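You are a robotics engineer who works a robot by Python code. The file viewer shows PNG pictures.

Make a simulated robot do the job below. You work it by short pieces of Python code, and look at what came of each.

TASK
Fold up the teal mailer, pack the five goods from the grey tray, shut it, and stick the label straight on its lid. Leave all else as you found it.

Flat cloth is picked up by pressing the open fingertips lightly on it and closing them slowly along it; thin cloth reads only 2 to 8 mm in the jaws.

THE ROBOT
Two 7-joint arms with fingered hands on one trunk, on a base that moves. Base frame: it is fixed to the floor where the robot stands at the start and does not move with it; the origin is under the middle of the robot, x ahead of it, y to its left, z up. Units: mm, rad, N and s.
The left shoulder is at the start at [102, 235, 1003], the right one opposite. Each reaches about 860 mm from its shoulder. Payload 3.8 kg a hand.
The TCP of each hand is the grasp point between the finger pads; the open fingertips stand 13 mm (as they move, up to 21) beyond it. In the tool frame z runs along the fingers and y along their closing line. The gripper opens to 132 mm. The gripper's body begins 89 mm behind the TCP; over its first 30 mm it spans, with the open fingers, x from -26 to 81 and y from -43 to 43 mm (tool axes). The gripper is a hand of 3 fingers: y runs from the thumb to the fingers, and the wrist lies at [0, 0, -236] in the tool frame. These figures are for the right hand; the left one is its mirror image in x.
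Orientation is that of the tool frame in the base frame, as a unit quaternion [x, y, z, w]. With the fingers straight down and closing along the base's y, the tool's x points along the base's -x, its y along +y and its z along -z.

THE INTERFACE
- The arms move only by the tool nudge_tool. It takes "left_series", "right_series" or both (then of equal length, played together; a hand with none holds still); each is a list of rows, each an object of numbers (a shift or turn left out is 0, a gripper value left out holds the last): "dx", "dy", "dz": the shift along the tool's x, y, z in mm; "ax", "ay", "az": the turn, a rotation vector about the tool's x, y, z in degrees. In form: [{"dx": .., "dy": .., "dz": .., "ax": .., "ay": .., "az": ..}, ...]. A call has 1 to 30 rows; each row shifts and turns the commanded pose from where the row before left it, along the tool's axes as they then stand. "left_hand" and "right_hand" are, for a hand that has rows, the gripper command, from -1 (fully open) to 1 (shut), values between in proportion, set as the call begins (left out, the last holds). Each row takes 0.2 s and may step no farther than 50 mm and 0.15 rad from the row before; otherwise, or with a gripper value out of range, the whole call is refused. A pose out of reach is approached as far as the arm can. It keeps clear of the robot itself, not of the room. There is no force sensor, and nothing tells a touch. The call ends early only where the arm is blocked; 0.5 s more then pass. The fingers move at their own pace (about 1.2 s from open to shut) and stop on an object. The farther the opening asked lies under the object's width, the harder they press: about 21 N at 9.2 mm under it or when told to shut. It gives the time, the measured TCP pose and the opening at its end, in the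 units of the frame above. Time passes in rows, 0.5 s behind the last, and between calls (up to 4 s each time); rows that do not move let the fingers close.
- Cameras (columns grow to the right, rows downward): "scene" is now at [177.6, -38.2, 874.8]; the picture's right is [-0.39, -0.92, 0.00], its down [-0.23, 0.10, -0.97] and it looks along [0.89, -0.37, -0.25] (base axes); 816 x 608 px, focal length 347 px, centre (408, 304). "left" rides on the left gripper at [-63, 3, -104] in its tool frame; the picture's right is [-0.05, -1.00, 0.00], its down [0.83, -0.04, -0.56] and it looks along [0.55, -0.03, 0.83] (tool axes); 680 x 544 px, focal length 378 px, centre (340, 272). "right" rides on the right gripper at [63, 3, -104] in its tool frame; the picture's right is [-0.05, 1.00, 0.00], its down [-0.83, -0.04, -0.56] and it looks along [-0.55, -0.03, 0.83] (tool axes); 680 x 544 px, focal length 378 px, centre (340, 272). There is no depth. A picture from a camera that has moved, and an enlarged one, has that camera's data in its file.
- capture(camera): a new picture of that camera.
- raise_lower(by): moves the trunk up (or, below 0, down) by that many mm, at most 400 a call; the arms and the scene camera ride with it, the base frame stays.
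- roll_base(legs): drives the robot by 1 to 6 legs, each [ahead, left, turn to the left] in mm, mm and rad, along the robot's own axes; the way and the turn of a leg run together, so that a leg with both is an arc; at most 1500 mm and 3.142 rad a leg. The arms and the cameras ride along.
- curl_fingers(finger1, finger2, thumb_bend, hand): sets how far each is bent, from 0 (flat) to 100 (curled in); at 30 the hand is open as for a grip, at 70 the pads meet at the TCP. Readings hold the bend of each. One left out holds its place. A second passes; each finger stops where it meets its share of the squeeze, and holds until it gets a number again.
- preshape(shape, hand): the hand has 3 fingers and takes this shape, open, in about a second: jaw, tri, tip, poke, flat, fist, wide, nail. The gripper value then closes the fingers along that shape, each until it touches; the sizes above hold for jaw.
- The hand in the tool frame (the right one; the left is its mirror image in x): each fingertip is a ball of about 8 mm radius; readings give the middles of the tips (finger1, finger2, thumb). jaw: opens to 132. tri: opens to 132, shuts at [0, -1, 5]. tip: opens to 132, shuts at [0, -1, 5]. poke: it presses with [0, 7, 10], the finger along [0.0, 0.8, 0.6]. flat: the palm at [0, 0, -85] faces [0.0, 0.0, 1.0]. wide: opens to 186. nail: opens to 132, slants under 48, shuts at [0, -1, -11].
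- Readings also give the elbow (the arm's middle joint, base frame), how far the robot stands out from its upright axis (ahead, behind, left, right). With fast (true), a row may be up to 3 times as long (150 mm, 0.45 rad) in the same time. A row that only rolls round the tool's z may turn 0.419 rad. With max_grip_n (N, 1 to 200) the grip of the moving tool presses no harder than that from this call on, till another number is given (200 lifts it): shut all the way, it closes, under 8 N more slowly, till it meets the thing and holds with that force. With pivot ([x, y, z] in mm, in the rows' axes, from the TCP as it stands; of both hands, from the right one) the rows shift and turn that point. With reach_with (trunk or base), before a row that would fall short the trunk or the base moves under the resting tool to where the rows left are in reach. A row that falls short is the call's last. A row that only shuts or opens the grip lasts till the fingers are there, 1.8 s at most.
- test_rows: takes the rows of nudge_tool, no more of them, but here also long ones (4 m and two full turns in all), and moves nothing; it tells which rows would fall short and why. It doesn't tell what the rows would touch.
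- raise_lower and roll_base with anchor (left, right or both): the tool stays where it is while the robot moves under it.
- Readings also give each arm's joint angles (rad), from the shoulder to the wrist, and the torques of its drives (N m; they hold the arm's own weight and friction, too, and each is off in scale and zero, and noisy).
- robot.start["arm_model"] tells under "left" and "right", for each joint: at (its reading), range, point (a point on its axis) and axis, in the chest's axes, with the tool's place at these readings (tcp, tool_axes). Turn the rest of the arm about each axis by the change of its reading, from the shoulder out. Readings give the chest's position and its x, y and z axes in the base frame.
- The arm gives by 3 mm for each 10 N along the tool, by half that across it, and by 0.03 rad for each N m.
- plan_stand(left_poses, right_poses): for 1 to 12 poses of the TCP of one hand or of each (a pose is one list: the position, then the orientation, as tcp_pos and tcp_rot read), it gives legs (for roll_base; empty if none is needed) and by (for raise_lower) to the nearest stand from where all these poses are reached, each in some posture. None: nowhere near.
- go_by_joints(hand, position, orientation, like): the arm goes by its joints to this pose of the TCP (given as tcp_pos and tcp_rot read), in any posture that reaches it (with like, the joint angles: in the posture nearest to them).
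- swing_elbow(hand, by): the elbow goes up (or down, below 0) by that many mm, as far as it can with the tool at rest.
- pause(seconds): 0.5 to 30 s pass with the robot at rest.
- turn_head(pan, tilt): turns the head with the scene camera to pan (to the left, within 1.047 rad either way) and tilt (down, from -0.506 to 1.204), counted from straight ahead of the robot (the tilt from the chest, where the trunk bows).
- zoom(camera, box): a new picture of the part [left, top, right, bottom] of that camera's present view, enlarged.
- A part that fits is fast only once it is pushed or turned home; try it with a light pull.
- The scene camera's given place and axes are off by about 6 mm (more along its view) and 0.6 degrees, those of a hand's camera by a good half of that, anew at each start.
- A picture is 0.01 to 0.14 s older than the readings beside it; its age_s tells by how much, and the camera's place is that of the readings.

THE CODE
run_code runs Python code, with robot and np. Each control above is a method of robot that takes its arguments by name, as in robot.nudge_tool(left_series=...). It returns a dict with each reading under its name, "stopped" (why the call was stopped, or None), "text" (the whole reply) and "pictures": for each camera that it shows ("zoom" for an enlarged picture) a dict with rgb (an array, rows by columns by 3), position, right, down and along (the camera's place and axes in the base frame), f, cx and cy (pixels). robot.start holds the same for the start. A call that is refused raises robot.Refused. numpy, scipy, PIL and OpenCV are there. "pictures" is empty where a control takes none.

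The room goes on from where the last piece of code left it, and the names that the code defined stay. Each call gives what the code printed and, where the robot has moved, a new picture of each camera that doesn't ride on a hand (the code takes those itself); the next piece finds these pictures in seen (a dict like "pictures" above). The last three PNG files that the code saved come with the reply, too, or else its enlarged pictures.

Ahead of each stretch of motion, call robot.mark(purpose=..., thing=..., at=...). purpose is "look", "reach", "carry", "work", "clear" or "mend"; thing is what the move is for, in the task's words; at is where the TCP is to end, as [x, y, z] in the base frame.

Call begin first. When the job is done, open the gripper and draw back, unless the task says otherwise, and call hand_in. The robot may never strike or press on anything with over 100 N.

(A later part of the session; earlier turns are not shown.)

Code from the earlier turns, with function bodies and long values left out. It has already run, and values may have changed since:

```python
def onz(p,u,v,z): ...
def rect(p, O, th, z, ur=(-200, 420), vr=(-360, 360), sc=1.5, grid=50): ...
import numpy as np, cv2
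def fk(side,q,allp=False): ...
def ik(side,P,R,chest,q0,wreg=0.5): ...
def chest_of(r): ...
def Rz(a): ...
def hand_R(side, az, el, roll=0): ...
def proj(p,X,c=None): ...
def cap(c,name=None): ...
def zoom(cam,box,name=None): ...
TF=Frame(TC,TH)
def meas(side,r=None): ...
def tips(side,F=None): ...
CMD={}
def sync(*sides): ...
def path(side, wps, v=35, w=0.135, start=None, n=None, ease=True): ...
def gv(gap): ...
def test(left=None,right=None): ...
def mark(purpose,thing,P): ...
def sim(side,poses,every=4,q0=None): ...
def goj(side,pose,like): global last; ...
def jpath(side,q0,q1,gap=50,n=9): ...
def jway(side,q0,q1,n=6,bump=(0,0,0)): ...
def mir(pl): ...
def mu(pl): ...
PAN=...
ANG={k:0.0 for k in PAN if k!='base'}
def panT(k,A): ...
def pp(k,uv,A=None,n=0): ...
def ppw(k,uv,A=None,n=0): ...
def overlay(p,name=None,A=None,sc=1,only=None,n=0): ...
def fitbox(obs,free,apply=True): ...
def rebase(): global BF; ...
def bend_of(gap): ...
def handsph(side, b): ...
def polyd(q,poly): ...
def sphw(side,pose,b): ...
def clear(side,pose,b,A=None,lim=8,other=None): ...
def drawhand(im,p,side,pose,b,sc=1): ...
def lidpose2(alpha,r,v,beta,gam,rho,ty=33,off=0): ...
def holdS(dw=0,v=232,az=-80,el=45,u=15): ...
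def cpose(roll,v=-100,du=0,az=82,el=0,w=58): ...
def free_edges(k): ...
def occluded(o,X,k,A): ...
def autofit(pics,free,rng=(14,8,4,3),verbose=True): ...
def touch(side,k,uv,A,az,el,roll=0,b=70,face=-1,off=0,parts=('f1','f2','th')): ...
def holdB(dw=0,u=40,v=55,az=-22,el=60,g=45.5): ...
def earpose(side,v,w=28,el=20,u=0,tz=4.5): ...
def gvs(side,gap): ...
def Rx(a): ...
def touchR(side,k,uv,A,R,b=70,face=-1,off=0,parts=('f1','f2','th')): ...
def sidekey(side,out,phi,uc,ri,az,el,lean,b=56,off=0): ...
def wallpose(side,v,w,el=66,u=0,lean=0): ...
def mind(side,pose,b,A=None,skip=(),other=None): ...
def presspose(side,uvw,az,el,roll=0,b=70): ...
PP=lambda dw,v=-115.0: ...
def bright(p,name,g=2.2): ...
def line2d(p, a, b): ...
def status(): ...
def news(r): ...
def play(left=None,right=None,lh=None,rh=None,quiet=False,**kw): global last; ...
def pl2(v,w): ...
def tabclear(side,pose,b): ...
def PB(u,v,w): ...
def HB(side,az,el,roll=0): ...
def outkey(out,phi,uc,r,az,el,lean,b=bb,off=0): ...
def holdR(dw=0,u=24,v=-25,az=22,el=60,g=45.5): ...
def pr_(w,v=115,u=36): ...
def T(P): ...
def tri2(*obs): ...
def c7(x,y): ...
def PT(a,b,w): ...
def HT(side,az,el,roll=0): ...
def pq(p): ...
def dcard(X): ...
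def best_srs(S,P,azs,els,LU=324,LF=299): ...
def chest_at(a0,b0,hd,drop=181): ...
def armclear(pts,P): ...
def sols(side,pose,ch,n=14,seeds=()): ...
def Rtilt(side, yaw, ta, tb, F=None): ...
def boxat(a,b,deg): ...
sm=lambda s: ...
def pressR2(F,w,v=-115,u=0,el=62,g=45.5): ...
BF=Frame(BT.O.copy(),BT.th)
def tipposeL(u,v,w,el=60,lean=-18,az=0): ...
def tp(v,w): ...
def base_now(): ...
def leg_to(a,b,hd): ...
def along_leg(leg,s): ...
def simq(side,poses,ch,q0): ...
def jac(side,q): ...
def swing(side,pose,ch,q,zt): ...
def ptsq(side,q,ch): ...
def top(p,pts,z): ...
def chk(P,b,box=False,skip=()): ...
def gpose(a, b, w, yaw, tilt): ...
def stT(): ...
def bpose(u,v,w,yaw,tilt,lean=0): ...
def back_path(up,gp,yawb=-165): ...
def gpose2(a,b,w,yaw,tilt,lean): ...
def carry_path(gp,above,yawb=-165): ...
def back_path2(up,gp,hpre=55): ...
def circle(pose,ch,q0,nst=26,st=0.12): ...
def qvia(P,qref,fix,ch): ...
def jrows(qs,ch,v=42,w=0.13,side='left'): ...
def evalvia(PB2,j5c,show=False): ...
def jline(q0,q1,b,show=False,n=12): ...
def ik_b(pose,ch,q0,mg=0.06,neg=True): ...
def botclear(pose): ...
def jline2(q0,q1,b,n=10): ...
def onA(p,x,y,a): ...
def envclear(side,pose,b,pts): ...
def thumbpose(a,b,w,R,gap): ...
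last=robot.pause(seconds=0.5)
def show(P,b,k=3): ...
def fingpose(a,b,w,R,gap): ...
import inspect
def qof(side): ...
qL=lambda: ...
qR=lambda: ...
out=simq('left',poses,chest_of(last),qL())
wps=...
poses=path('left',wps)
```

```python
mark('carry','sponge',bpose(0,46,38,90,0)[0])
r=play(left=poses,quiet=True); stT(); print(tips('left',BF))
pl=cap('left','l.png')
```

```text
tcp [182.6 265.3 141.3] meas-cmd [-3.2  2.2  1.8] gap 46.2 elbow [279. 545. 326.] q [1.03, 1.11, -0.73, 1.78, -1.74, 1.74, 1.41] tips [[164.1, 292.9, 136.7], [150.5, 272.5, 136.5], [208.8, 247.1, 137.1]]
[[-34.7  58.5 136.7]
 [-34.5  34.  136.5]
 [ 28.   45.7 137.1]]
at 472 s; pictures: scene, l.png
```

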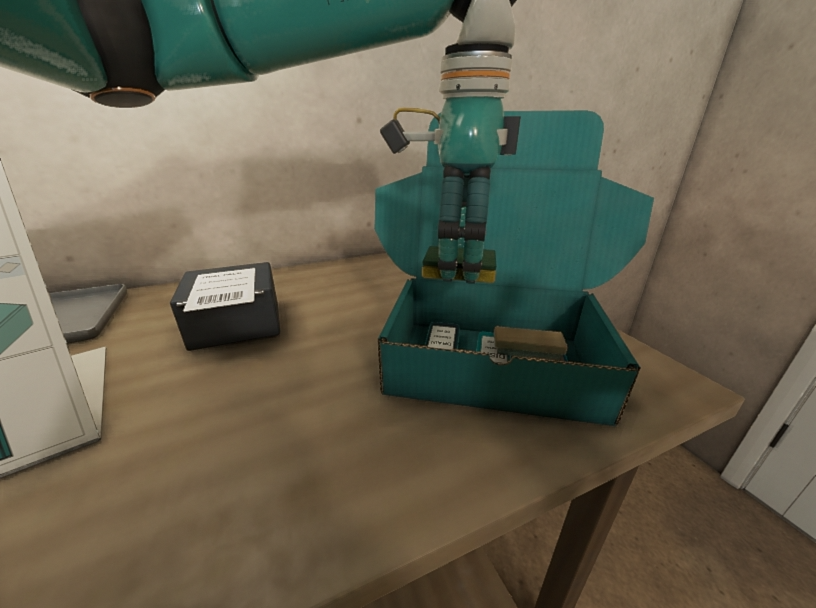

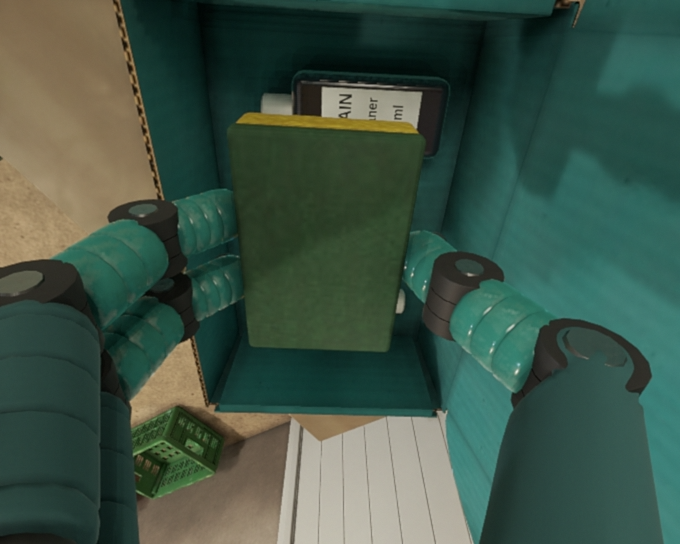

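```python
pa=bpose(8,48,80,90,0); pb=bpose(10,48,38.0,90,0)
poses=path('left',[pa,pb+(14,)])
chk(poses,56,True)
mark('carry','sponge',pb[0])
r=play(left=poses,quiet=True); stT(); print(tips('left',BF))
pl=cap('left','l.png')
am=robot.start['arm_model']
for s in ('left','right'):
    js=am[s]['joints'] if 'joints' in am[s] else am[s]
    print(s,[np.round(j['range'],2).tolist() for j in js] if isinstance(js,list) else js.keys())
for k,v in PAN.items(): print(k, v if not isinstance(v,np.ndarray) else v.round(1).tolist())
```

```text
6 {'hand_card': 318, 'arm_card': 95, 'wall': 366, 'disp': 158, 'err': np.float64(0.0), 'q': [0.91, 1.03, -0.82, 1.66, -1.88, 1.57, 1.32], 'j5max': np.float64(-1.77), 'j3min': np.float64(-0.82), 'box': (12.8, 'thP-lid')}
tcp [193.5 259.5  42.1] meas-cmd [-1.7  0.4 -0.4] gap 46.2 elbow [271. 552. 284.] q [0.92, 1.03, -0.82, 1.66, -1.88, 1.57, 1.33] tips [[175.1, 287.2, 37.4], [161.4, 266.8, 37.2], [219.6, 241.2, 38.0]]
[[-22.4  60.   37.4]
 [-22.3  35.5  37.2]
 [ 40.2  46.9  38. ]]
left dict_keys(['at', 'range', 'point', 'axis', 'slides', 'tcp', 'tool_axes'])
right dict_keys(['at', 'range', 'point', 'axis', 'slides', 'tcp', 'tool_axes'])
base (None, None, None, [(-76.5, -120.2), (76.5, -120.2), (76.5, 120.2), (-76.5, 120.2)])
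front ('base', (-76.5, 0), (0, 1), [(-76.5, -117.3), (-149.5, -117.3), (-149.5, -10), (-139.5, 0), (-149.5, 10), (-149.5, 117.3), (-76.5, 117.3)])
back ('base', (76.5, 0), (0, -1), [(76.5, -117.3), (149.7, -117.3), (149.7, 117.3), (76.5, 117.3)])
lid ('back', (149.7, 0), (0, -1), [(149.7, -110), (299.3, -110), (299.3, 110), (149.7, 110)])
tuck ('lid', (299.3, 0), (0, -1), [(299.3, -105.5), (346, -105.5), (361, -99), (366.5, -85), (366.5, 85), (361, 99), (346, 105.5), (299.3, 105.5)])
earFL ('front', (0, 117.3), (1, 0), [(-79, 117.3), (-147.5, 117.3), (-144.5, 165), (-131, 189.5), (-83, 189.5), (-80, 186)])
earBL ('back', (0, 117.3), (1, 0), [(79, 117.3), (147.5, 117.3), (144.5, 165), (131, 189.5), (83, 189.5), (80, 186)])
dustL ('lid', (0, 110), (1, 0), [(151, 110), (153, 122), (162, 138), (180, 154), (214, 173.5), (270.5, 173.5), (292, 110)])
outL ('base', (0, 120.2), (1, 0), [(-78, 120.2), (78, 120.2), (78, 194), (-78, 194)])
spL ('outL', (0, 193.3), (1, 0), [(-73.5, 193.3), (73.5, 193.3), (73.5, 199.5), (-73.5, 199.5)])
inL ('spL', (0, 199.5), (1, 0), [(-73, 199.5), (73, 199.5), (71, 271), (55, 271), (54, 274), (27, 274), (26, 271), (-26, 271), (-27, 274), (-54, 274), (-55, 271), (-71, 271)])
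earFR ('front', (0, -117.3), (-1, 0), [(-79, -117.3), (-147.5, -117.3), (-144.5, -165), (-131, -189.5), (-83, -189.5), (-80, -186)])
earBR ('back', (0, -117.3), (-1, 0), [(79, -117.3), (147.5, -117.3), (144.5, -165), (131, -189.5), (83, -189.5), (80, -186)])
dustR ('lid', (0, -110), (-1, 0), [(151, -110), (153, -122), (162, -138), (180, -154), (214, -173.5), (270.5, -173.5), (292, -110)])
outR ('base', (0, -120.2), (-1, 0), [(-78, -120.2), (78, -120.2), (78, -194), (-78, -194)])
spR ('outR', (0, -193.3), (-1, 0), [(-73.5, -193.3), (73.5, -193.3), (73.5, -199.5), (-73.5, -199.5)])
inR ('spR', (0, -199.5), (-1, 0), [(-73, -199.5), (73, -199.5), (71, -271), (55, -271), (54, -274), (27, -274), (26, -271), (-26, -271), (-27, -274), (-54, -274), (-55, -271), (-71, -271)])
at 474 s; pictures: scene, l.png
```

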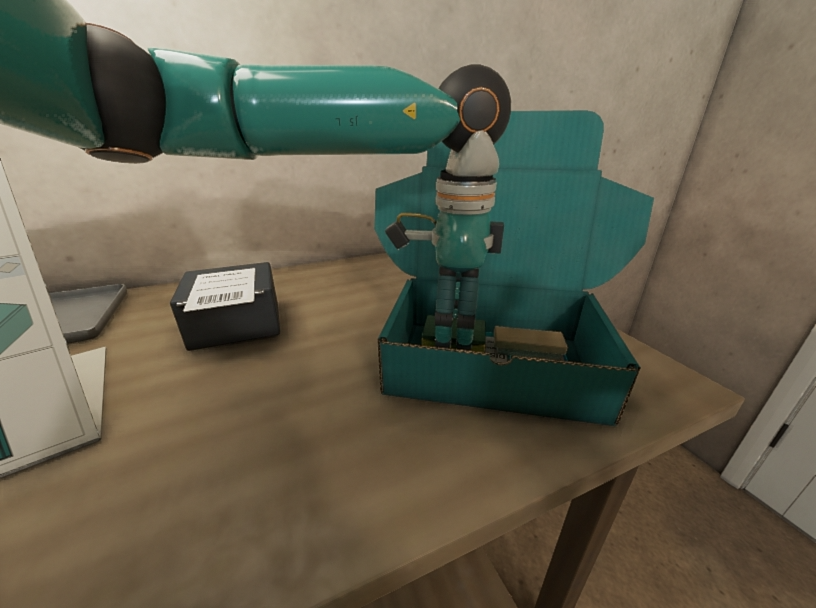

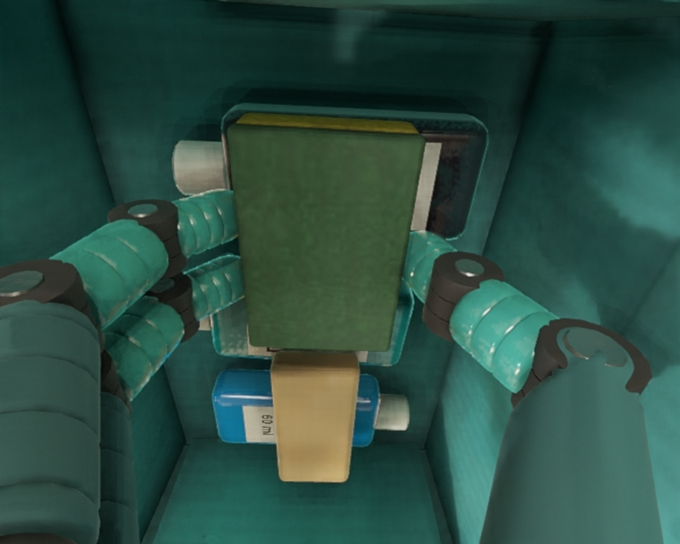

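```python
for s in ('left','right'): print(s,np.round(am[s]['range'],2).tolist())
print(pp('lid',[(299.3,0)]), PB(0,0,0), BF.__dict__)
print(chest_of(last)); print(base_now()); print(chest_at(-253,588,-69,0)); print(last['trunk travel left (down, up)'], last['stands out'])
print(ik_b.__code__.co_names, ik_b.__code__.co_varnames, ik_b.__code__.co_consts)
print([n for n in dir(BF) if not n.startswith('_')])
```

```text
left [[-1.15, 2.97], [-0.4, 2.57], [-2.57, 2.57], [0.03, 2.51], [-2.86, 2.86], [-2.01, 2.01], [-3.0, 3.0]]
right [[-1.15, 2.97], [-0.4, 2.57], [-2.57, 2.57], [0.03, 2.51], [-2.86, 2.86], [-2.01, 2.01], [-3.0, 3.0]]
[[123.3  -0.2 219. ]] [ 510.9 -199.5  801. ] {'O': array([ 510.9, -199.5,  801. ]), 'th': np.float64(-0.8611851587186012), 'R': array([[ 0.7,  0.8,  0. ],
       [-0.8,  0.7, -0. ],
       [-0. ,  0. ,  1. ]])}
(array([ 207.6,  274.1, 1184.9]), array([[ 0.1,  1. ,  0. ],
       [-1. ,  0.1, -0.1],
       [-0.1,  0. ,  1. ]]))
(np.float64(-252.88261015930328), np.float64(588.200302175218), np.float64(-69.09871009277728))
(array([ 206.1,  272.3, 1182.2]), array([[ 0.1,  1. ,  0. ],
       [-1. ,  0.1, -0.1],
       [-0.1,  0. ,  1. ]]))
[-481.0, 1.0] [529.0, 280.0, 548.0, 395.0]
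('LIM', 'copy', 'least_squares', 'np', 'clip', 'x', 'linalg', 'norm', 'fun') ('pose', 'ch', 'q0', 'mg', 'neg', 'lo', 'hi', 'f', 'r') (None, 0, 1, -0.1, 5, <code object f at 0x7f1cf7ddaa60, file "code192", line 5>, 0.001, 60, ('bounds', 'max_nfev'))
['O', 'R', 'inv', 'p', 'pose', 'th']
at 474 s; pictures: none, as the robot has not moved
```

```python
from scipy.optimize import least_squares
from scipy.spatial.transform import Rotation as Rot
LO=np.array(am['left']['range'])[:,0]; HI=np.array(am['left']['range'])[:,1]
def Aof(theta,phiL=0,phiR=0,psi=0,back=None):
    A=dict(ANG); 
    if back is not None: A['back']=back
    A['lid']=90+theta-A['back']; A['dustL']=phiL; A['dustR']=phiR; A['tuck']=psi
    return A
def toB(Pb,Rb): return (PB(*Pb), BF.R@Rb)
def flappose(side,A,s=115,r=42,tilt=0,twist=0):
    k='dustL' if side=='left' else 'dustR'; sg=1 if side=='left' else -1
    X=pp(k,[(149.7+s,sg*(110+r)),(149.7+s+1,sg*(110+r)),(149.7+s,sg*(110+r+1))],A)
    d=X[1]-X[0]; f=X[2]-X[0]
    t=np.radians(tilt); z=-(np.cos(t)*d+np.sin(t)*f); c=np.cos(t)*f-np.sin(t)*d   # c: camera side
    x=-c if side=='left' else c
    y=np.cross(z,x); R=np.c_[x,y,z]@Rz(np.radians(twist))
    return toB(X[0],R)
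def tuckpose(side,A,v=0,t=50,beta=0,yaw=0,flip=False):
    X=pp('tuck',[(299.3+t,v),(299.3+t+1,v)],A); e=X[1]-X[0]
    e=Rot.from_rotvec(np.radians(beta)*np.array([0,1,0])).apply(e)  # beta>0: hand lags behind the tuck
    V=np.array([0,1.,0]); sg=1 if side=='left' else -1
    if flip: sg=-sg
    a=np.radians(yaw); z=-(np.cos(a)*e+np.sin(a)*V); c=sg*(np.cos(a)*V-np.sin(a)*e)
    x=-c if side=='left' else c
    y=np.cross(z,x); return toB(X[0],np.c_[x,y,z])
def ikc(side,pose,ch,q0,neg,mg=0.08):
    lo=LO+mg; hi=HI-mg
    if neg: hi=hi.copy(); hi[5]=-0.1
    else: lo=lo.copy(); lo[5]=0.1
    def f(q):
        P_,R_=fk(side,q)[:2]
        Pw=ch[0]+ch[1]@P_; Rw=ch[1]@R_
        return np.r_[Pw-pose[0],200*Rot.from_matrix(Rw@pose[1].T).as_rotvec(),0.5*(q-q0)]
    r=least_squares(f,np.clip(q0,lo+1e-3,hi-1e-3),bounds=(lo,hi),max_nfev=60)
    return r.x,np.linalg.norm(r.fun[:6])
q,e=ikc('left',meas('left') if callable(meas) else CMD['left'],chest_of(last),qL(),False); print(q.round(2),e)
print(pp('lid',[(149.7,0)]), 'theta now',ANG['lid']+ANG['back']-90)
for th,ph in ((-14,0),(-5,100),(55,100)):
    for s in ('left','right'):
        p=flappose(s,Aof(th,ph,ph)); print(th,ph,s,BF.inv(p[0]).round(0),(BF.R.T@p[1]).round(2).T.tolist())
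for th,ps,be in ((50,0,0),(50,40,0),(50,75,35)):
    p=tuckpose('right',Aof(th,90,90,ps),-30,50,be); print(th,ps,BF.inv(p[0]).round(0),(BF.R.T@p[1]).round(2).T.tolist())
```

```text
[ 0.9  1.  -0.8  1.7 -1.9  1.6  1.3] 2.1422718410323563e-05
[[87.4 -0.1 73.8]] theta now -13.892581118952819
-14 0 left [115. 152. 185.] [[-0.0, -1.0, 0.0], [-0.97, 0.0, 0.24], [-0.24, 0.0, -0.97]]
-14 0 right [ 115. -152.  185.] [[-0.0, -1.0, 0.0], [-0.97, 0.0, 0.24], [-0.24, 0.0, -0.97]]
-5 100 left [ 56. 103. 192.] [[0.98, 0.17, -0.09], [0.17, -0.98, -0.02], [-0.09, 0.0, -1.0]]
-5 100 right [  56. -103.  192.] [[-0.98, 0.17, 0.09], [0.17, 0.98, -0.02], [-0.09, 0.0, -1.0]]
55 100 left [-30. 103. 106.] [[0.56, 0.17, 0.81], [0.1, -0.98, 0.14], [0.82, -0.0, -0.57]]
55 100 right [ -31. -103.  106.] [[-0.56, 0.17, -0.81], [0.1, 0.98, 0.14], [0.82, -0.0, -0.57]]
50 0 [-66. -30. 202.] [[-0.0, -1.0, 0.0], [-0.64, 0.0, -0.77], [0.77, -0.0, -0.64]]
50 40 [-77. -30. 170.] [[-0.0, -1.0, 0.0], [0.0, 0.0, -1.0], [1.0, -0.0, 0.0]]
50 75 [-68. -30. 141.] [[-0.0, -1.0, 0.0], [0.0, 0.0, -1.0], [1.0, -0.0, 0.0]]
at 474 s; pictures: none, as the robot has not moved
```

```python
def chest_box(dist,lat=0,dh=0,drop=0):
    P=T(PB(-dist,lat,0)); hd=np.degrees(BF.th-TF.th)+dh
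    return chest_at(P[0],P[1],hd,drop),(P[0],P[1],hd)
def seq(side):
    S=[flappose(side,Aof(-14,0,0)),flappose(side,Aof(-10,50,50)),flappose(side,Aof(-5,100,100)),flappose(side,Aof(25,100,100)),flappose(side,Aof(55,100,100))]
    sg=1 if side=='left' else -1
    S+=[tuckpose(side,Aof(52,90,90,0),40*sg,50,0,25*sg),tuckpose(side,Aof(50,90,90,75),40*sg,50,35,25*sg)]
    return S
def run_seq(side,S,ch,neg,seeds):
    res=[]
    for q0 in seeds:
        q=np.array(q0,float); qs=[];es=[]
        for p in S:
            q,e=ikc(side,p,ch,q,neg); qs.append(q); es.append(e)
        res.append((max(es),np.array(qs),es))
    return min(res,key=lambda r:r[0])
for dist in (500,540,580):
    ch,st=chest_box(dist)
    print('dist',dist,np.round(st))
    for side in ('left','right'):
        for neg in (True,False):
            seeds=[[1,0.6,0,1.2,j5,-1.4 if neg else 1.4,j7] for j5,j7 in ((0,0),(1.5,1.5),(-1.5,1.5),(1.5,-1.5),(-1.5,-1.5))]
            e,qs,es=run_seq(side,seq(side),ch,neg,seeds)
            print(side,neg,np.round(es,0).tolist())
            if e<3 and dist==540:
                for q in qs: print('     ',q.round(2).tolist())
```

```text
dist 500 [-254.  506.  -34.]
left True [17.0, 17.0, 38.0, 148.0, 0.0, 0.0, 0.0]
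left False [17.0, 0.0, 0.0, 80.0, 139.0, 115.0, 162.0]
right True [17.0, 17.0, 38.0, 149.0, 0.0, 0.0, 0.0]
right False [17.0, 0.0, 0.0, 80.0, 139.0, 115.0, 162.0]
dist 540 [-287.  528.  -34.]
left True [43.0, 8.0, 13.0, 124.0, 200.0, 0.0, 0.0]
left False [43.0, 8.0, 0.0, 12.0, 0.0, 50.0, 0.0]
right True [43.0, 8.0, 13.0, 124.0, 200.0, 0.0, 0.0]
right False [43.0, 8.0, 0.0, 12.0, 0.0, 50.0, 0.0]
dist 580 [-320.  551.  -34.]
left True [69.0, 34.0, 13.0, 0.0, 0.0, 0.0, 0.0]
left False [69.0, 34.0, 13.0, 1.0, 112.0, 0.0, 0.0]
right True [68.0, 34.0, 12.0, 0.0, 0.0, 0.0, 0.0]
right False [68.0, 34.0, 12.0, 2.0, 112.0, 0.0, 0.0]
at 474 s; pictures: none, as the robot has not moved
```

```python
def flappose2(side,A,pitch,phi,s=115,r=42,lean=0):
    k='dustL' if side=='left' else 'dustR'; sg=1 if side=='left' else -1
    X=pp(k,[(149.7+s-5,sg*(110+r))],A)[0]   # ball centres
    R0=np.array([[0,-1,0],[-1,0,0],[0,0,-1.]]).T
    R=Rot.from_rotvec([0,-np.radians(pitch),0]).as_matrix()@Rz(sg*np.radians(phi))@R0
    R=Rot.from_rotvec([-sg*np.radians(lean),0,0]).as_matrix()@R
    return toB(X-5*R[:,2],R)
def seq(side):
    S=[flappose2(side,Aof(-14,0,0),5,0),flappose2(side,Aof(-2,50,50),3,50),flappose2(side,Aof(3,98,98),5,95),flappose2(side,Aof(20,98,98),20,95),flappose2(side,Aof(38,98,98),36,95),flappose2(side,Aof(55,98,98),52,95)]
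    sg=1 if side=='left' else -1
    S+=[tuckpose(side,Aof(52,90,90,0),40*sg,50,0,25*sg),tuckpose(side,Aof(50,90,90,75),40*sg,50,35,25*sg)]
    return S
print([BF.inv(p[0]).round(0).tolist() for p in seq('left')]); print((BF.R.T@seq('left')[2][1]).T.round(2))
for dist,drop in ((520,0),(550,0),(520,80),(550,80)):
    ch,st=chest_box(dist,0,0,drop)
    print('dist',dist,drop,np.round(st))
    side='left'
    for neg in (True,False):
        seeds=[[1,j2,j3,1.2,j5,-1.4 if neg else 1.4,j7] for j2,j3 in ((0.5,0),(1.2,-0.8)) for j5,j7 in ((0,0),(1.5,1.5),(-1.5,1.5),(1.5,-1.5),(-1.5,-1.5))]
        e,qs,es=run_seq(side,seq(side),ch,neg,seeds)
        print(side,neg,np.round(es,0).tolist())
        for q in qs: print('     ',q.round(2).tolist())
```

```text
[[114.0, 152.0, 185.0], [59.0, 137.0, 190.0], [40.0, 104.0, 186.0], [9.0, 104.0, 168.0], [-16.0, 104.0, 139.0], [-30.0, 104.0, 106.0], [-70.0, 40.0, 197.0], [-68.0, 40.0, 141.0]]
[[ 1.   0.1  0.1]
 [ 0.1 -1.   0. ]
 [ 0.1  0.  -1. ]]
dist 520 0 [-270.  517.  -34.]
left True [0.0, 0.0, 0.0, 0.0, 0.0, 0.0, 0.0, 0.0]
      [1.58, 0.56, -1.05, 0.84, 1.36, -1.62, -2.57]
      [1.5, 0.66, -0.98, 1.18, 1.36, -1.72, -1.48]
      [1.45, 0.62, -0.92, 1.31, 1.29, -1.76, -0.58]
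      [1.31, 0.73, -0.93, 1.76, 1.06, -1.67, -0.33]
      [1.16, 0.78, -1.01, 2.07, 0.68, -1.62, -0.12]
      [1.02, 0.77, -1.18, 2.19, 0.19, -1.59, 0.03]
      [1.57, 1.04, -1.59, 2.41, 0.35, -1.09, -1.21]
      [1.22, 0.8, -1.87, 2.18, -0.8, -1.44, -1.13]
left False [0.0, 0.0, 0.0, 0.0, 0.0, 30.0, 0.0, 0.0]
      [1.64, 0.59, -1.23, 0.84, -1.63, 1.55, 0.58]
      [1.61, 0.71, -1.2, 1.19, -1.6, 1.6, 1.68]
      [1.59, 0.7, -1.19, 1.31, -1.64, 1.58, 2.6]
      [1.49, 0.83, -1.2, 1.77, -1.92, 1.47, 2.91]
      [1.06, 0.72, -0.89, 2.06, -2.53, 1.69, 2.92]
      [0.92, 0.75, -0.95, 2.16, -2.78, 1.58, 2.92]
      [1.29, 1.01, -1.27, 2.41, -2.74, 1.18, 1.68]
      [-0.11, -0.07, -0.34, 2.15, -2.78, 0.42, -0.47]
dist 550 0 [-295.  534.  -34.]
left True [0.0, 0.0, 0.0, 0.0, 0.0, 0.0, 0.0, 0.0]
      [1.63, 0.33, -0.69, 0.38, 0.97, -1.64, -2.84]
      [1.41, 0.43, -0.55, 0.96, 0.92, -1.9, -1.7]
      [1.36, 0.4, -0.54, 1.11, 0.89, -1.93, -0.8]
      [1.14, 0.48, -0.56, 1.61, 0.74, -1.88, -0.61]
      [0.94, 0.54, -0.66, 1.94, 0.46, -1.75, -0.48]
      [0.76, 0.59, -0.83, 2.08, 0.07, -1.56, -0.36]
      [1.24, 0.99, -1.19, 2.3, 0.46, -1.12, -1.57]
      [0.9, 0.83, -1.45, 2.11, -0.83, -1.12, -1.33]
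left False [0.0, 0.0, 0.0, 0.0, 0.0, 25.0, 0.0, 0.0]
      [1.68, 0.38, -1.04, 0.38, -1.82, 1.57, 0.33]
      [1.54, 0.57, -0.95, 0.96, -1.83, 1.72, 1.53]
      [1.46, 0.52, -0.84, 1.12, -1.96, 1.77, 2.43]
      [1.28, 0.65, -0.84, 1.62, -2.15, 1.69, 2.69]
      [1.11, 0.72, -0.91, 1.95, -2.5, 1.61, 2.89]
      [0.97, 0.74, -0.97, 2.07, -2.78, 1.51, 2.92]
      [1.37, 1.02, -1.35, 2.31, -2.71, 1.06, 1.7]
      [-0.01, -0.06, -0.3, 2.07, -2.78, 0.43, -0.43]
dist 520 80 [-270.  517.  -34.]
left True [0.0, 0.0, 0.0, 0.0, 0.0, 0.0, 17.0, 1.0]
      [1.74, 0.64, -0.7, 1.03, 1.16, -1.93, -2.5]
      [1.74, 0.76, -0.83, 1.31, 1.4, -1.93, -1.39]
      [1.73, 0.73, -0.82, 1.42, 1.38, -1.93, -0.48]
      [1.59, 0.83, -0.81, 1.86, 1.21, -1.85, -0.26]
      [1.47, 0.88, -0.88, 2.2, 0.89, -1.8, -0.07]
      [1.35, 0.88, -1.08, 2.39, 0.41, -1.8, 0.07]
      [1.04, 0.36, -0.3, 2.43, 0.51, -1.93, -2.3]
      [0.23, 0.17, -0.46, 2.43, -0.17, -0.71, -2.92]
left False [0.0, 0.0, 0.0, 0.0, 3.0, 11.0, 17.0, 3.0]
      [1.81, 0.7, -0.89, 1.03, -1.81, 1.84, 0.67]
      [1.74, 0.76, -0.83, 1.31, -1.74, 1.93, 1.75]
      [1.73, 0.73, -0.82, 1.42, -1.76, 1.93, 2.66]
      [1.59, 0.83, -0.81, 1.86, -1.93, 1.85, 2.88]
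      [1.32, 0.76, -0.69, 2.19, -2.37, 1.93, 2.92]
      [1.14, 0.75, -0.8, 2.37, -2.78, 1.87, 2.92]
      [1.04, 0.36, -0.3, 2.43, -2.63, 1.93, 0.84]
      [0.04, -0.32, -0.26, 2.42, -2.78, 0.76, -0.65]
dist 550 80 [-295.  534.  -34.]
left True [0.0, 0.0, 0.0, 0.0, 0.0, 0.0, 0.0, 0.0]
      [1.78, 0.5, -0.52, 0.76, 0.9, -1.93, -2.69]
      [1.77, 0.68, -0.81, 1.12, 1.31, -1.93, -1.52]
      [1.75, 0.66, -0.8, 1.26, 1.3, -1.93, -0.6]
      [1.59, 0.78, -0.77, 1.74, 1.15, -1.85, -0.36]
      [1.44, 0.84, -0.83, 2.09, 0.85, -1.78, -0.17]
      [1.31, 0.86, -1.0, 2.29, 0.39, -1.73, -0.04]
      [1.45, 1.04, -0.89, 2.43, 0.72, -1.35, -1.66]
      [1.04, 0.93, -1.23, 2.39, -0.62, -1.19, -1.61]
left False [0.0, 0.0, 0.0, 0.0, 0.0, 7.0, 0.0, 2.0]
      [1.96, 0.65, -1.18, 0.76, -1.61, 1.69, 0.54]
      [1.92, 0.78, -1.16, 1.13, -1.55, 1.74, 1.65]
      [1.92, 0.77, -1.16, 1.26, -1.56, 1.71, 2.57]
      [1.82, 0.93, -1.14, 1.75, -1.77, 1.58, 2.87]
      [1.39, 0.8, -0.77, 2.09, -2.34, 1.83, 2.92]
      [1.18, 0.77, -0.82, 2.28, -2.78, 1.78, 2.92]
      [1.45, 1.04, -0.89, 2.43, -2.42, 1.35, 1.48]
      [0.16, -0.32, -0.18, 2.35, -2.78, 0.78, -0.63]
at 474 s; pictures: none, as the robot has not moved
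```

```python
R0f=np.array([[0,-1,0],[-1,0,0],[0,0,-1.]]).T
def Rflap(side,pitch,phi,lean=0):
    sg=1 if side=='left' else -1
    R=Rot.from_rotvec([0,-np.radians(pitch),0]).as_matrix()@Rz(sg*np.radians(phi))@R0f
    return Rot.from_rotvec([-sg*np.radians(lean),0,0]).as_matrix()@R
w1=toB(np.array([8,50,110.]),Rflap('left',0,0)); w2=toB(np.array([30,150,235.]),Rflap('left',8,0))
poses=path('left',[w1+(22,),w2])
chk(poses,50,True)
mark('clear','sponge',w2[0])
r=play(left=[CMD['left']]*2,lh=gv(62),max_grip_n=200,quiet=True); print(last['left_finger_gap'])
r=play(left=poses,quiet=True); stT(); print(tips('left',BF))
pl=cap('left','l.png')
```

```text
9 {'hand_card': 271, 'arm_card': 89, 'wall': 297, 'disp': 164, 'err': np.float64(0.0), 'q': [0.98, 1.47, -0.56, 1.9, -1.61, 1.75, 1.26], 'j5max': np.float64(-1.61), 'j3min': np.float64(-0.81), 'box': (14.4, 'thP-lid')}
61.3
tcp [267.5 332.7 236.7] meas-cmd [-1.5  0.4  1.7] gap 61.1 elbow [304. 636. 402.] q [0.98, 1.47, -0.56, 1.91, -1.6, 1.76, 1.27] tips [[243.3, 363.4, 226.3], [230.9, 344.1, 226.3], [300.3, 310.0, 238.4]]
[[ -8.8 161.3 226.3]
 [ -8.2 138.4 226.3]
 [ 68.4 149.1 238.4]]
at 477 s; pictures: scene, l.png
```

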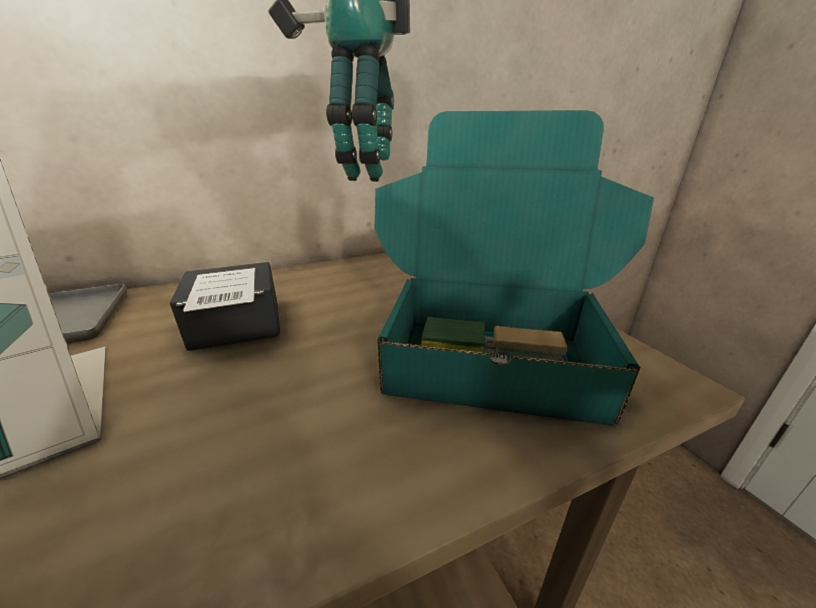

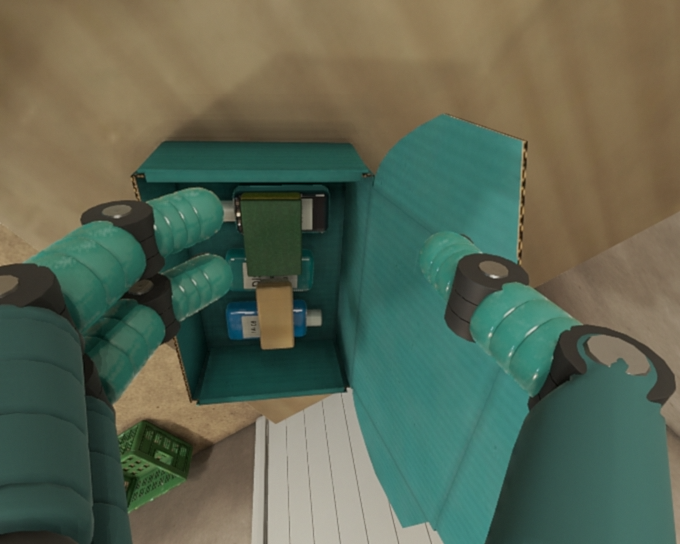

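```python
sA=cap('scene'); zA=zoom('scene',[160,245,296,355],'z.png'); lA=cap('left')
def seqL():
    s='left'
    return [flappose2(s,Aof(-14,0,0),6,0),flappose2(s,Aof(-2,50,50),4,45),flappose2(s,Aof(3,98,98),5,88),flappose2(s,Aof(20,98,98),18,88),flappose2(s,Aof(35,98,98),30,88),flappose2(s,Aof(50,98,98),41,88)]
def seqR():
    s='right'
    return [flappose2(s,Aof(-14,0,0),6,0),flappose2(s,Aof(-2,50,50),4,45),flappose2(s,Aof(3,98,98),5,88),flappose2(s,Aof(20,98,98),18,88),flappose2(s,Aof(35,98,98),30,88),flappose2(s,Aof(50,98,98),41,88),
            tuckpose(s,Aof(50,90,90,0),-40,50,0,-20),tuckpose(s,Aof(50,90,90,40),-40,50,10,-20),tuckpose(s,Aof(50,90,90,75),-40,50,35,-20)]
for dist,lat in ((520,0),(535,0),(535,-30)):
    ch,st=chest_box(dist,lat); print(dist,lat,np.round(st))
    for side,S,q0,p0 in (('left',seqL(),qL(),CMD['left']),('right',seqR(),np.array([1.5,0.56,-1.05,0.84,1.36,-1.62,-2.5]),None)):
        q=q0
        if p0 is None: p0=S[0]
        for p in S:
            ps=path(side,[p],start=p0); o=simq(side,ps,ch,q); q=o[-1][0]; p0=p
            print('   ',side,q.round(2).tolist(),round(max(x[1] for x in o),1),BF.inv(o[-1][2][3]).round(0))
```

```text
520 0 [-270.  517.  -34.]
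    left [1.54, 0.56, -0.94, 0.88, -1.88, 1.66, 0.58] 0.0 [-172.  292.  377.]
    left [1.44, 0.63, -0.86, 1.21, -1.89, 1.79, 1.57] 0.0 [-181.  323.  356.]
    left [1.39, 0.57, -0.79, 1.31, -1.96, 1.84, 2.41] 0.0 [-180.  310.  337.]
    left [1.24, 0.67, -0.81, 1.72, -2.13, 1.77, 2.62] 0.0 [-202.  354.  303.]
    left [1.12, 0.72, -0.87, 1.98, -2.37, 1.7, 2.77] 0.0 [-223.  378.  275.]
    left [1.02, 0.74, -0.99, 2.13, -2.68, 1.64, 2.88] 0.0 [-245.  392.  247.]
    right [1.57, 0.58, -1.04, 0.88, 1.34, -1.61, -2.55] 0.0 [-172. -295.  387.]
    right [1.49, 0.67, -0.97, 1.21, 1.35, -1.72, -1.56] 0.0 [-181. -329.  373.]
    right [1.46, 0.62, -0.93, 1.31, 1.3, -1.75, -0.7] 0.0 [-179. -319.  359.]
    right [1.33, 0.74, -0.94, 1.73, 1.11, -1.67, -0.46] 0.0 [-199. -364.  333.]
    right [1.22, 0.79, -1.0, 1.99, 0.84, -1.61, -0.29] 0.0 [-217. -388.  308.]
    right [1.12, 0.8, -1.11, 2.13, 0.52, -1.59, -0.15] 0.0 [-234. -398.  278.]
    right [1.55, 0.99, -1.48, 2.39, 0.49, -1.22, -1.29] 0.0 [-219. -412.  411.]
    right [1.27, 0.82, -1.74, 2.36, -0.47, -1.53, -1.24] 0.0 [-221. -394.  305.]
    right [1.19, 0.75, -1.83, 2.18, -0.75, -1.54, -1.19] 0.0 [-227. -383.  272.]
535 0 [-283.  525.  -34.]
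    left [1.58, 0.5, -0.95, 0.72, -1.89, 1.63, 0.5] 0.0 [-184.  269.  384.]
    left [1.47, 0.6, -0.87, 1.11, -1.9, 1.76, 1.51] 0.0 [-192.  310.  361.]
    left [1.42, 0.54, -0.8, 1.22, -1.97, 1.81, 2.36] 0.0 [-193.  300.  343.]
    left [1.26, 0.65, -0.81, 1.65, -2.13, 1.74, 2.58] 0.0 [-214.  348.  307.]
    left [1.14, 0.71, -0.87, 1.92, -2.37, 1.67, 2.74] 0.0 [-236.  375.  278.]
    left [1.03, 0.73, -0.98, 2.08, -2.67, 1.61, 2.85] 0.0 [-258.  390.  249.]
    right [1.6, 0.52, -1.05, 0.72, 1.34, -1.59, -2.63] 0.0 [-184. -272.  392.]
    right [1.51, 0.63, -0.98, 1.11, 1.34, -1.7, -1.61] 0.0 [-192. -316.  377.]
    right [1.48, 0.59, -0.94, 1.22, 1.29, -1.73, -0.75] 0.0 [-192. -309.  363.]
    right [1.35, 0.72, -0.95, 1.66, 1.11, -1.64, -0.5] 0.0 [-211. -358.  336.]
    right [1.24, 0.78, -1.01, 1.93, 0.85, -1.58, -0.32] 0.0 [-229. -384.  310.]
    right [1.13, 0.79, -1.1, 2.08, 0.53, -1.55, -0.18] 0.0 [-246. -396.  281.]
    right [1.55, 0.99, -1.47, 2.34, 0.51, -1.18, -1.32] 0.0 [-234. -413.  411.]
    right [1.26, 0.83, -1.7, 2.32, -0.45, -1.47, -1.24] 0.0 [-238. -398.  306.]
    right [1.18, 0.76, -1.79, 2.14, -0.74, -1.48, -1.18] 0.0 [-244. -386.  271.]
535 -30 [-300.  501.  -34.]
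    left [1.55, 0.56, -0.94, 0.75, -1.89, 1.63, 0.46] 0.0 [-187.  260.  382.]
    left [1.44, 0.66, -0.85, 1.13, -1.89, 1.77, 1.47] 0.0 [-199.  301.  360.]
    left [1.39, 0.61, -0.79, 1.25, -1.96, 1.82, 2.33] 0.0 [-199.  292.  341.]
    left [1.23, 0.72, -0.78, 1.69, -2.11, 1.73, 2.54] 0.0 [-225.  341.  306.]
    left [1.09, 0.78, -0.83, 1.96, -2.35, 1.65, 2.69] 0.0 [-250.  369.  277.]
    left [0.97, 0.8, -0.92, 2.11, -2.66, 1.57, 2.81] 0.0 [-275.  384.  248.]
    right [1.63, 0.44, -1.06, 0.65, 1.34, -1.59, -2.62] 0.0 [-183. -275.  394.]
    right [1.54, 0.56, -0.99, 1.06, 1.33, -1.7, -1.59] 0.0 [-188. -322.  378.]
    right [1.51, 0.52, -0.95, 1.16, 1.28, -1.73, -0.73] 0.0 [-187. -313.  365.]
    right [1.38, 0.65, -0.97, 1.61, 1.09, -1.65, -0.47] 0.0 [-203. -363.  337.]
    right [1.28, 0.7, -1.04, 1.88, 0.84, -1.6, -0.28] 0.0 [-217. -388.  311.]
    right [1.18, 0.71, -1.15, 2.03, 0.53, -1.58, -0.14] 0.0 [-232. -399.  282.]
    right [1.62, 0.89, -1.52, 2.29, 0.52, -1.21, -1.26] 0.0 [-217. -410.  419.]
    right [1.38, 0.71, -1.78, 2.27, -0.38, -1.55, -1.17] 0.0 [-214. -385.  321.]
    right [1.3, 0.64, -1.88, 2.09, -0.65, -1.59, -1.12] 0.0 [-219. -372.  287.]
at 477 s; pictures: z.png
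```

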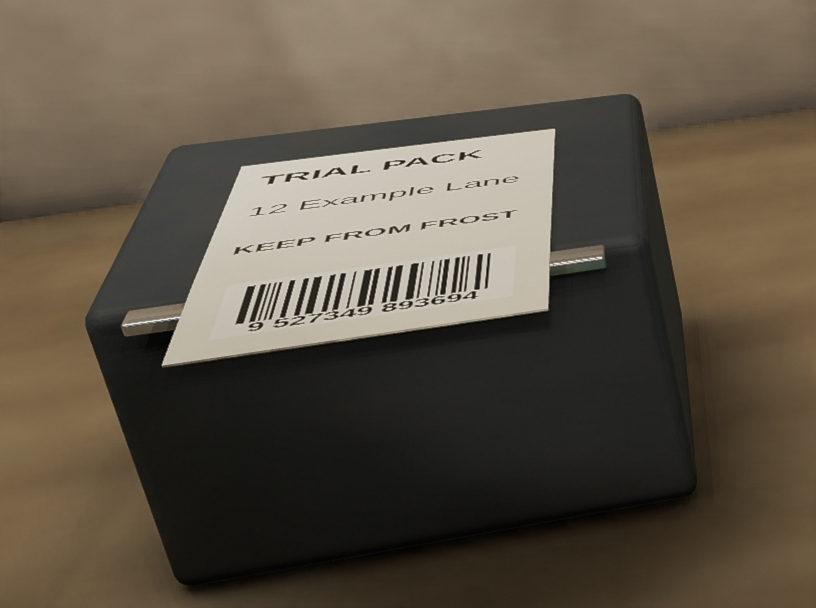

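```python
ch,st=chest_box(530,-10); print(st)
leg=leg_to(*st); print(leg)
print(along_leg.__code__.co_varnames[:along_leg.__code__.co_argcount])
# right hand ride check
b0=np.array(base_now()); 
for f in (0,0.33,0.66,1):
    c=chest_at(*(b0+(np.array(st)-b0)*f),0); c0=chest_at(*b0,0)
    def ride(X): return c[0]+c[1]@(c0[1].T@(np.array(X)-c0[0]))
    q,e,pts=ik('left',*CMD['left'],c,qL())
    print(f,BF.inv(ride(last['right_tcp_pos'])).round(0),T(ride(last['right_elbow'])).round(0),q.round(2),T(pts[3]).round(0))
```

```text
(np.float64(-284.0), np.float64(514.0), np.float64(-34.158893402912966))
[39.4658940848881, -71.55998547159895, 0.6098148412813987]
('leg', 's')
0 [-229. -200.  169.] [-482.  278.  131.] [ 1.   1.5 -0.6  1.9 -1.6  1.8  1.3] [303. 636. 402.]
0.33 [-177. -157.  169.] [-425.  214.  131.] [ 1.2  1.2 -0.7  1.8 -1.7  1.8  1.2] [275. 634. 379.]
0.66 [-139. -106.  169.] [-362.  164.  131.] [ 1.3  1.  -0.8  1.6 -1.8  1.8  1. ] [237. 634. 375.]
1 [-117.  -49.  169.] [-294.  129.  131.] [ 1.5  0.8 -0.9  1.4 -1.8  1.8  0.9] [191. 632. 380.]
at 477 s; pictures: none, as the robot has not moved
```

```python
mark('reach','mailer dust flaps',CMD['left'][0])
last=robot.roll_base(legs=[[float(x) for x in leg]],anchor='left'); print(last['stopped']); sync()
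print(base_now()); stT()
last=robot.turn_head(pan=0.15,tilt=0.55); sync()
sB=cap('scene'); lB=cap('left','l.png'); rB=cap('right','r.png')
print(status())
```

```text
None
(np.float64(-284.4647243900166), np.float64(511.7603253259399), np.float64(-33.976397251257815))
tcp [264.3 330.7 237.6] meas-cmd [0. 0. 0.] gap 61.1 elbow [190. 633. 381.] q [1.45, 0.77, -0.85, 1.42, -1.82, 1.8, 0.87] tips [[240.2, 361.5, 227.0], [227.8, 342.2, 227.1], [297.0, 307.9, 239.4]]
left tcp [ 26.7 146.  237.6] meas-cmd [0. 0. 0.] [0. 0. 0.] gap 61.1 q [1.45, 0.77, -0.85, 1.42, -1.82, 1.8, 0.87] tq [16.2, 6.0, 5.3, 0.9, -0.1, 0.0, 0.2]
   tips [[-10.5, 158.0, 227.0], [-10.0, 135.1, 227.1], [66.6, 145.5, 239.4]]
right tcp [-117.9  -53.   168.3] meas-cmd [0. 0. 0.] [0. 0. 0.] gap 75.0 q [0.66, 0.38, -0.42, 2.33, 0.6, -1.8, 1.92] tq [10.4, 1.6, 2.8, 3.2, -0.2, 0.6, 0.0]
   tips [[-79.2, -79.2, 171.5], [-93.8, -91.6, 156.4], [-146.2, -15.3, 165.7]]
None
at 484 s; pictures: scene, l.png, r.png
```

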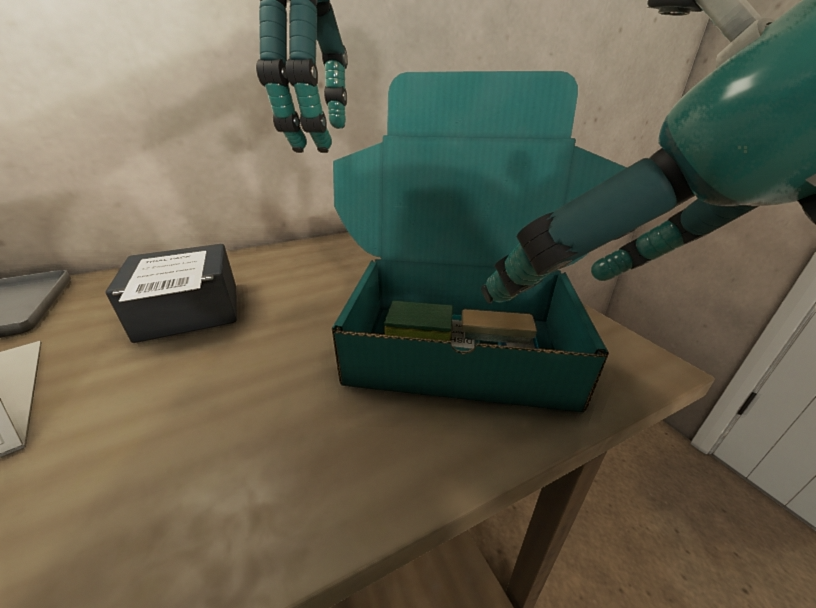

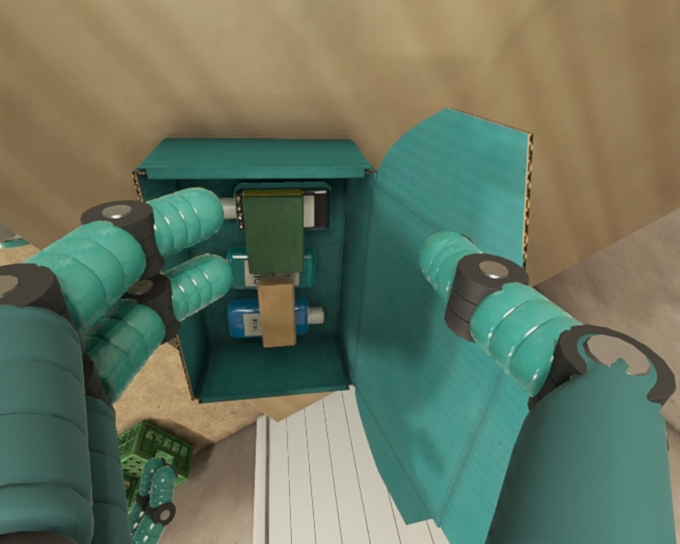

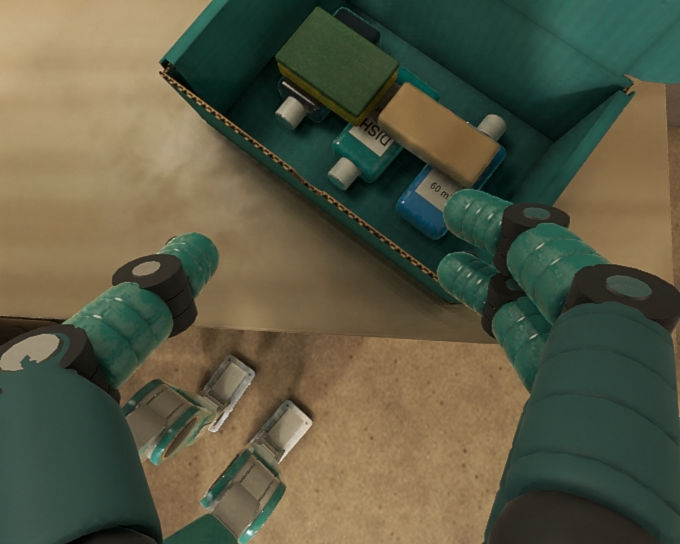

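```python
print(ANG)
res=autofit([sB,lB,rB],['du','dv','dth','front','back','lid','dustL','dustR','tuck'])
print({k:round(float(v),1) for k,v in ANG.items()})
overlay(sB,'o1.png',sc=2); overlay(lB,'o2.png',sc=2); overlay(rB,'o3.png',sc=2)
```

```text
{'front': 85.5388933678136, 'back': 81.39745028280014, 'lid': -5.290031401752962, 'tuck': -3.6554578117854775e-19, 'earFL': 90, 'earBL': 90, 'dustL': 0, 'outL': 90, 'spL': 82, 'inL': 98, 'earFR': 90, 'earBR': 90, 'dustR': 0, 'outR': 90, 'spR': 82, 'inR': 96, 'du': -0.07714168404008774, 'dv': -0.08418302750159383, 'dth': -0.03969789361563966, 'dw': 0, 'pitch': 0, 'rollb': 0}
du=2.1(0.3) dv=-1.9(0.2) dth=-0.0(0.1) front=83.4(0.2) back=83.7(0.4) lid=-7.9(0.5) dustL=0.9(0.8) dustR=-2.1(0.6) tuck=-3.8(0.9) n 258 med 0.47
{'front': 83.4, 'back': 83.7, 'lid': -7.9, 'tuck': -3.8, 'earFL': 90.0, 'earBL': 90.0, 'dustL': 0.9, 'outL': 90.0, 'spL': 82.0, 'inL': 98.0, 'earFR': 90.0, 'earBR': 90.0, 'dustR': -2.1, 'outR': 90.0, 'spR': 82.0, 'inR': 96.0, 'du': 2.1, 'dv': -1.9, 'dth': -0.0, 'dw': 0.0, 'pitch': 0.0, 'rollb': 0.0}
at 484 s; pictures: o1.png, o2.png, o3.png
```

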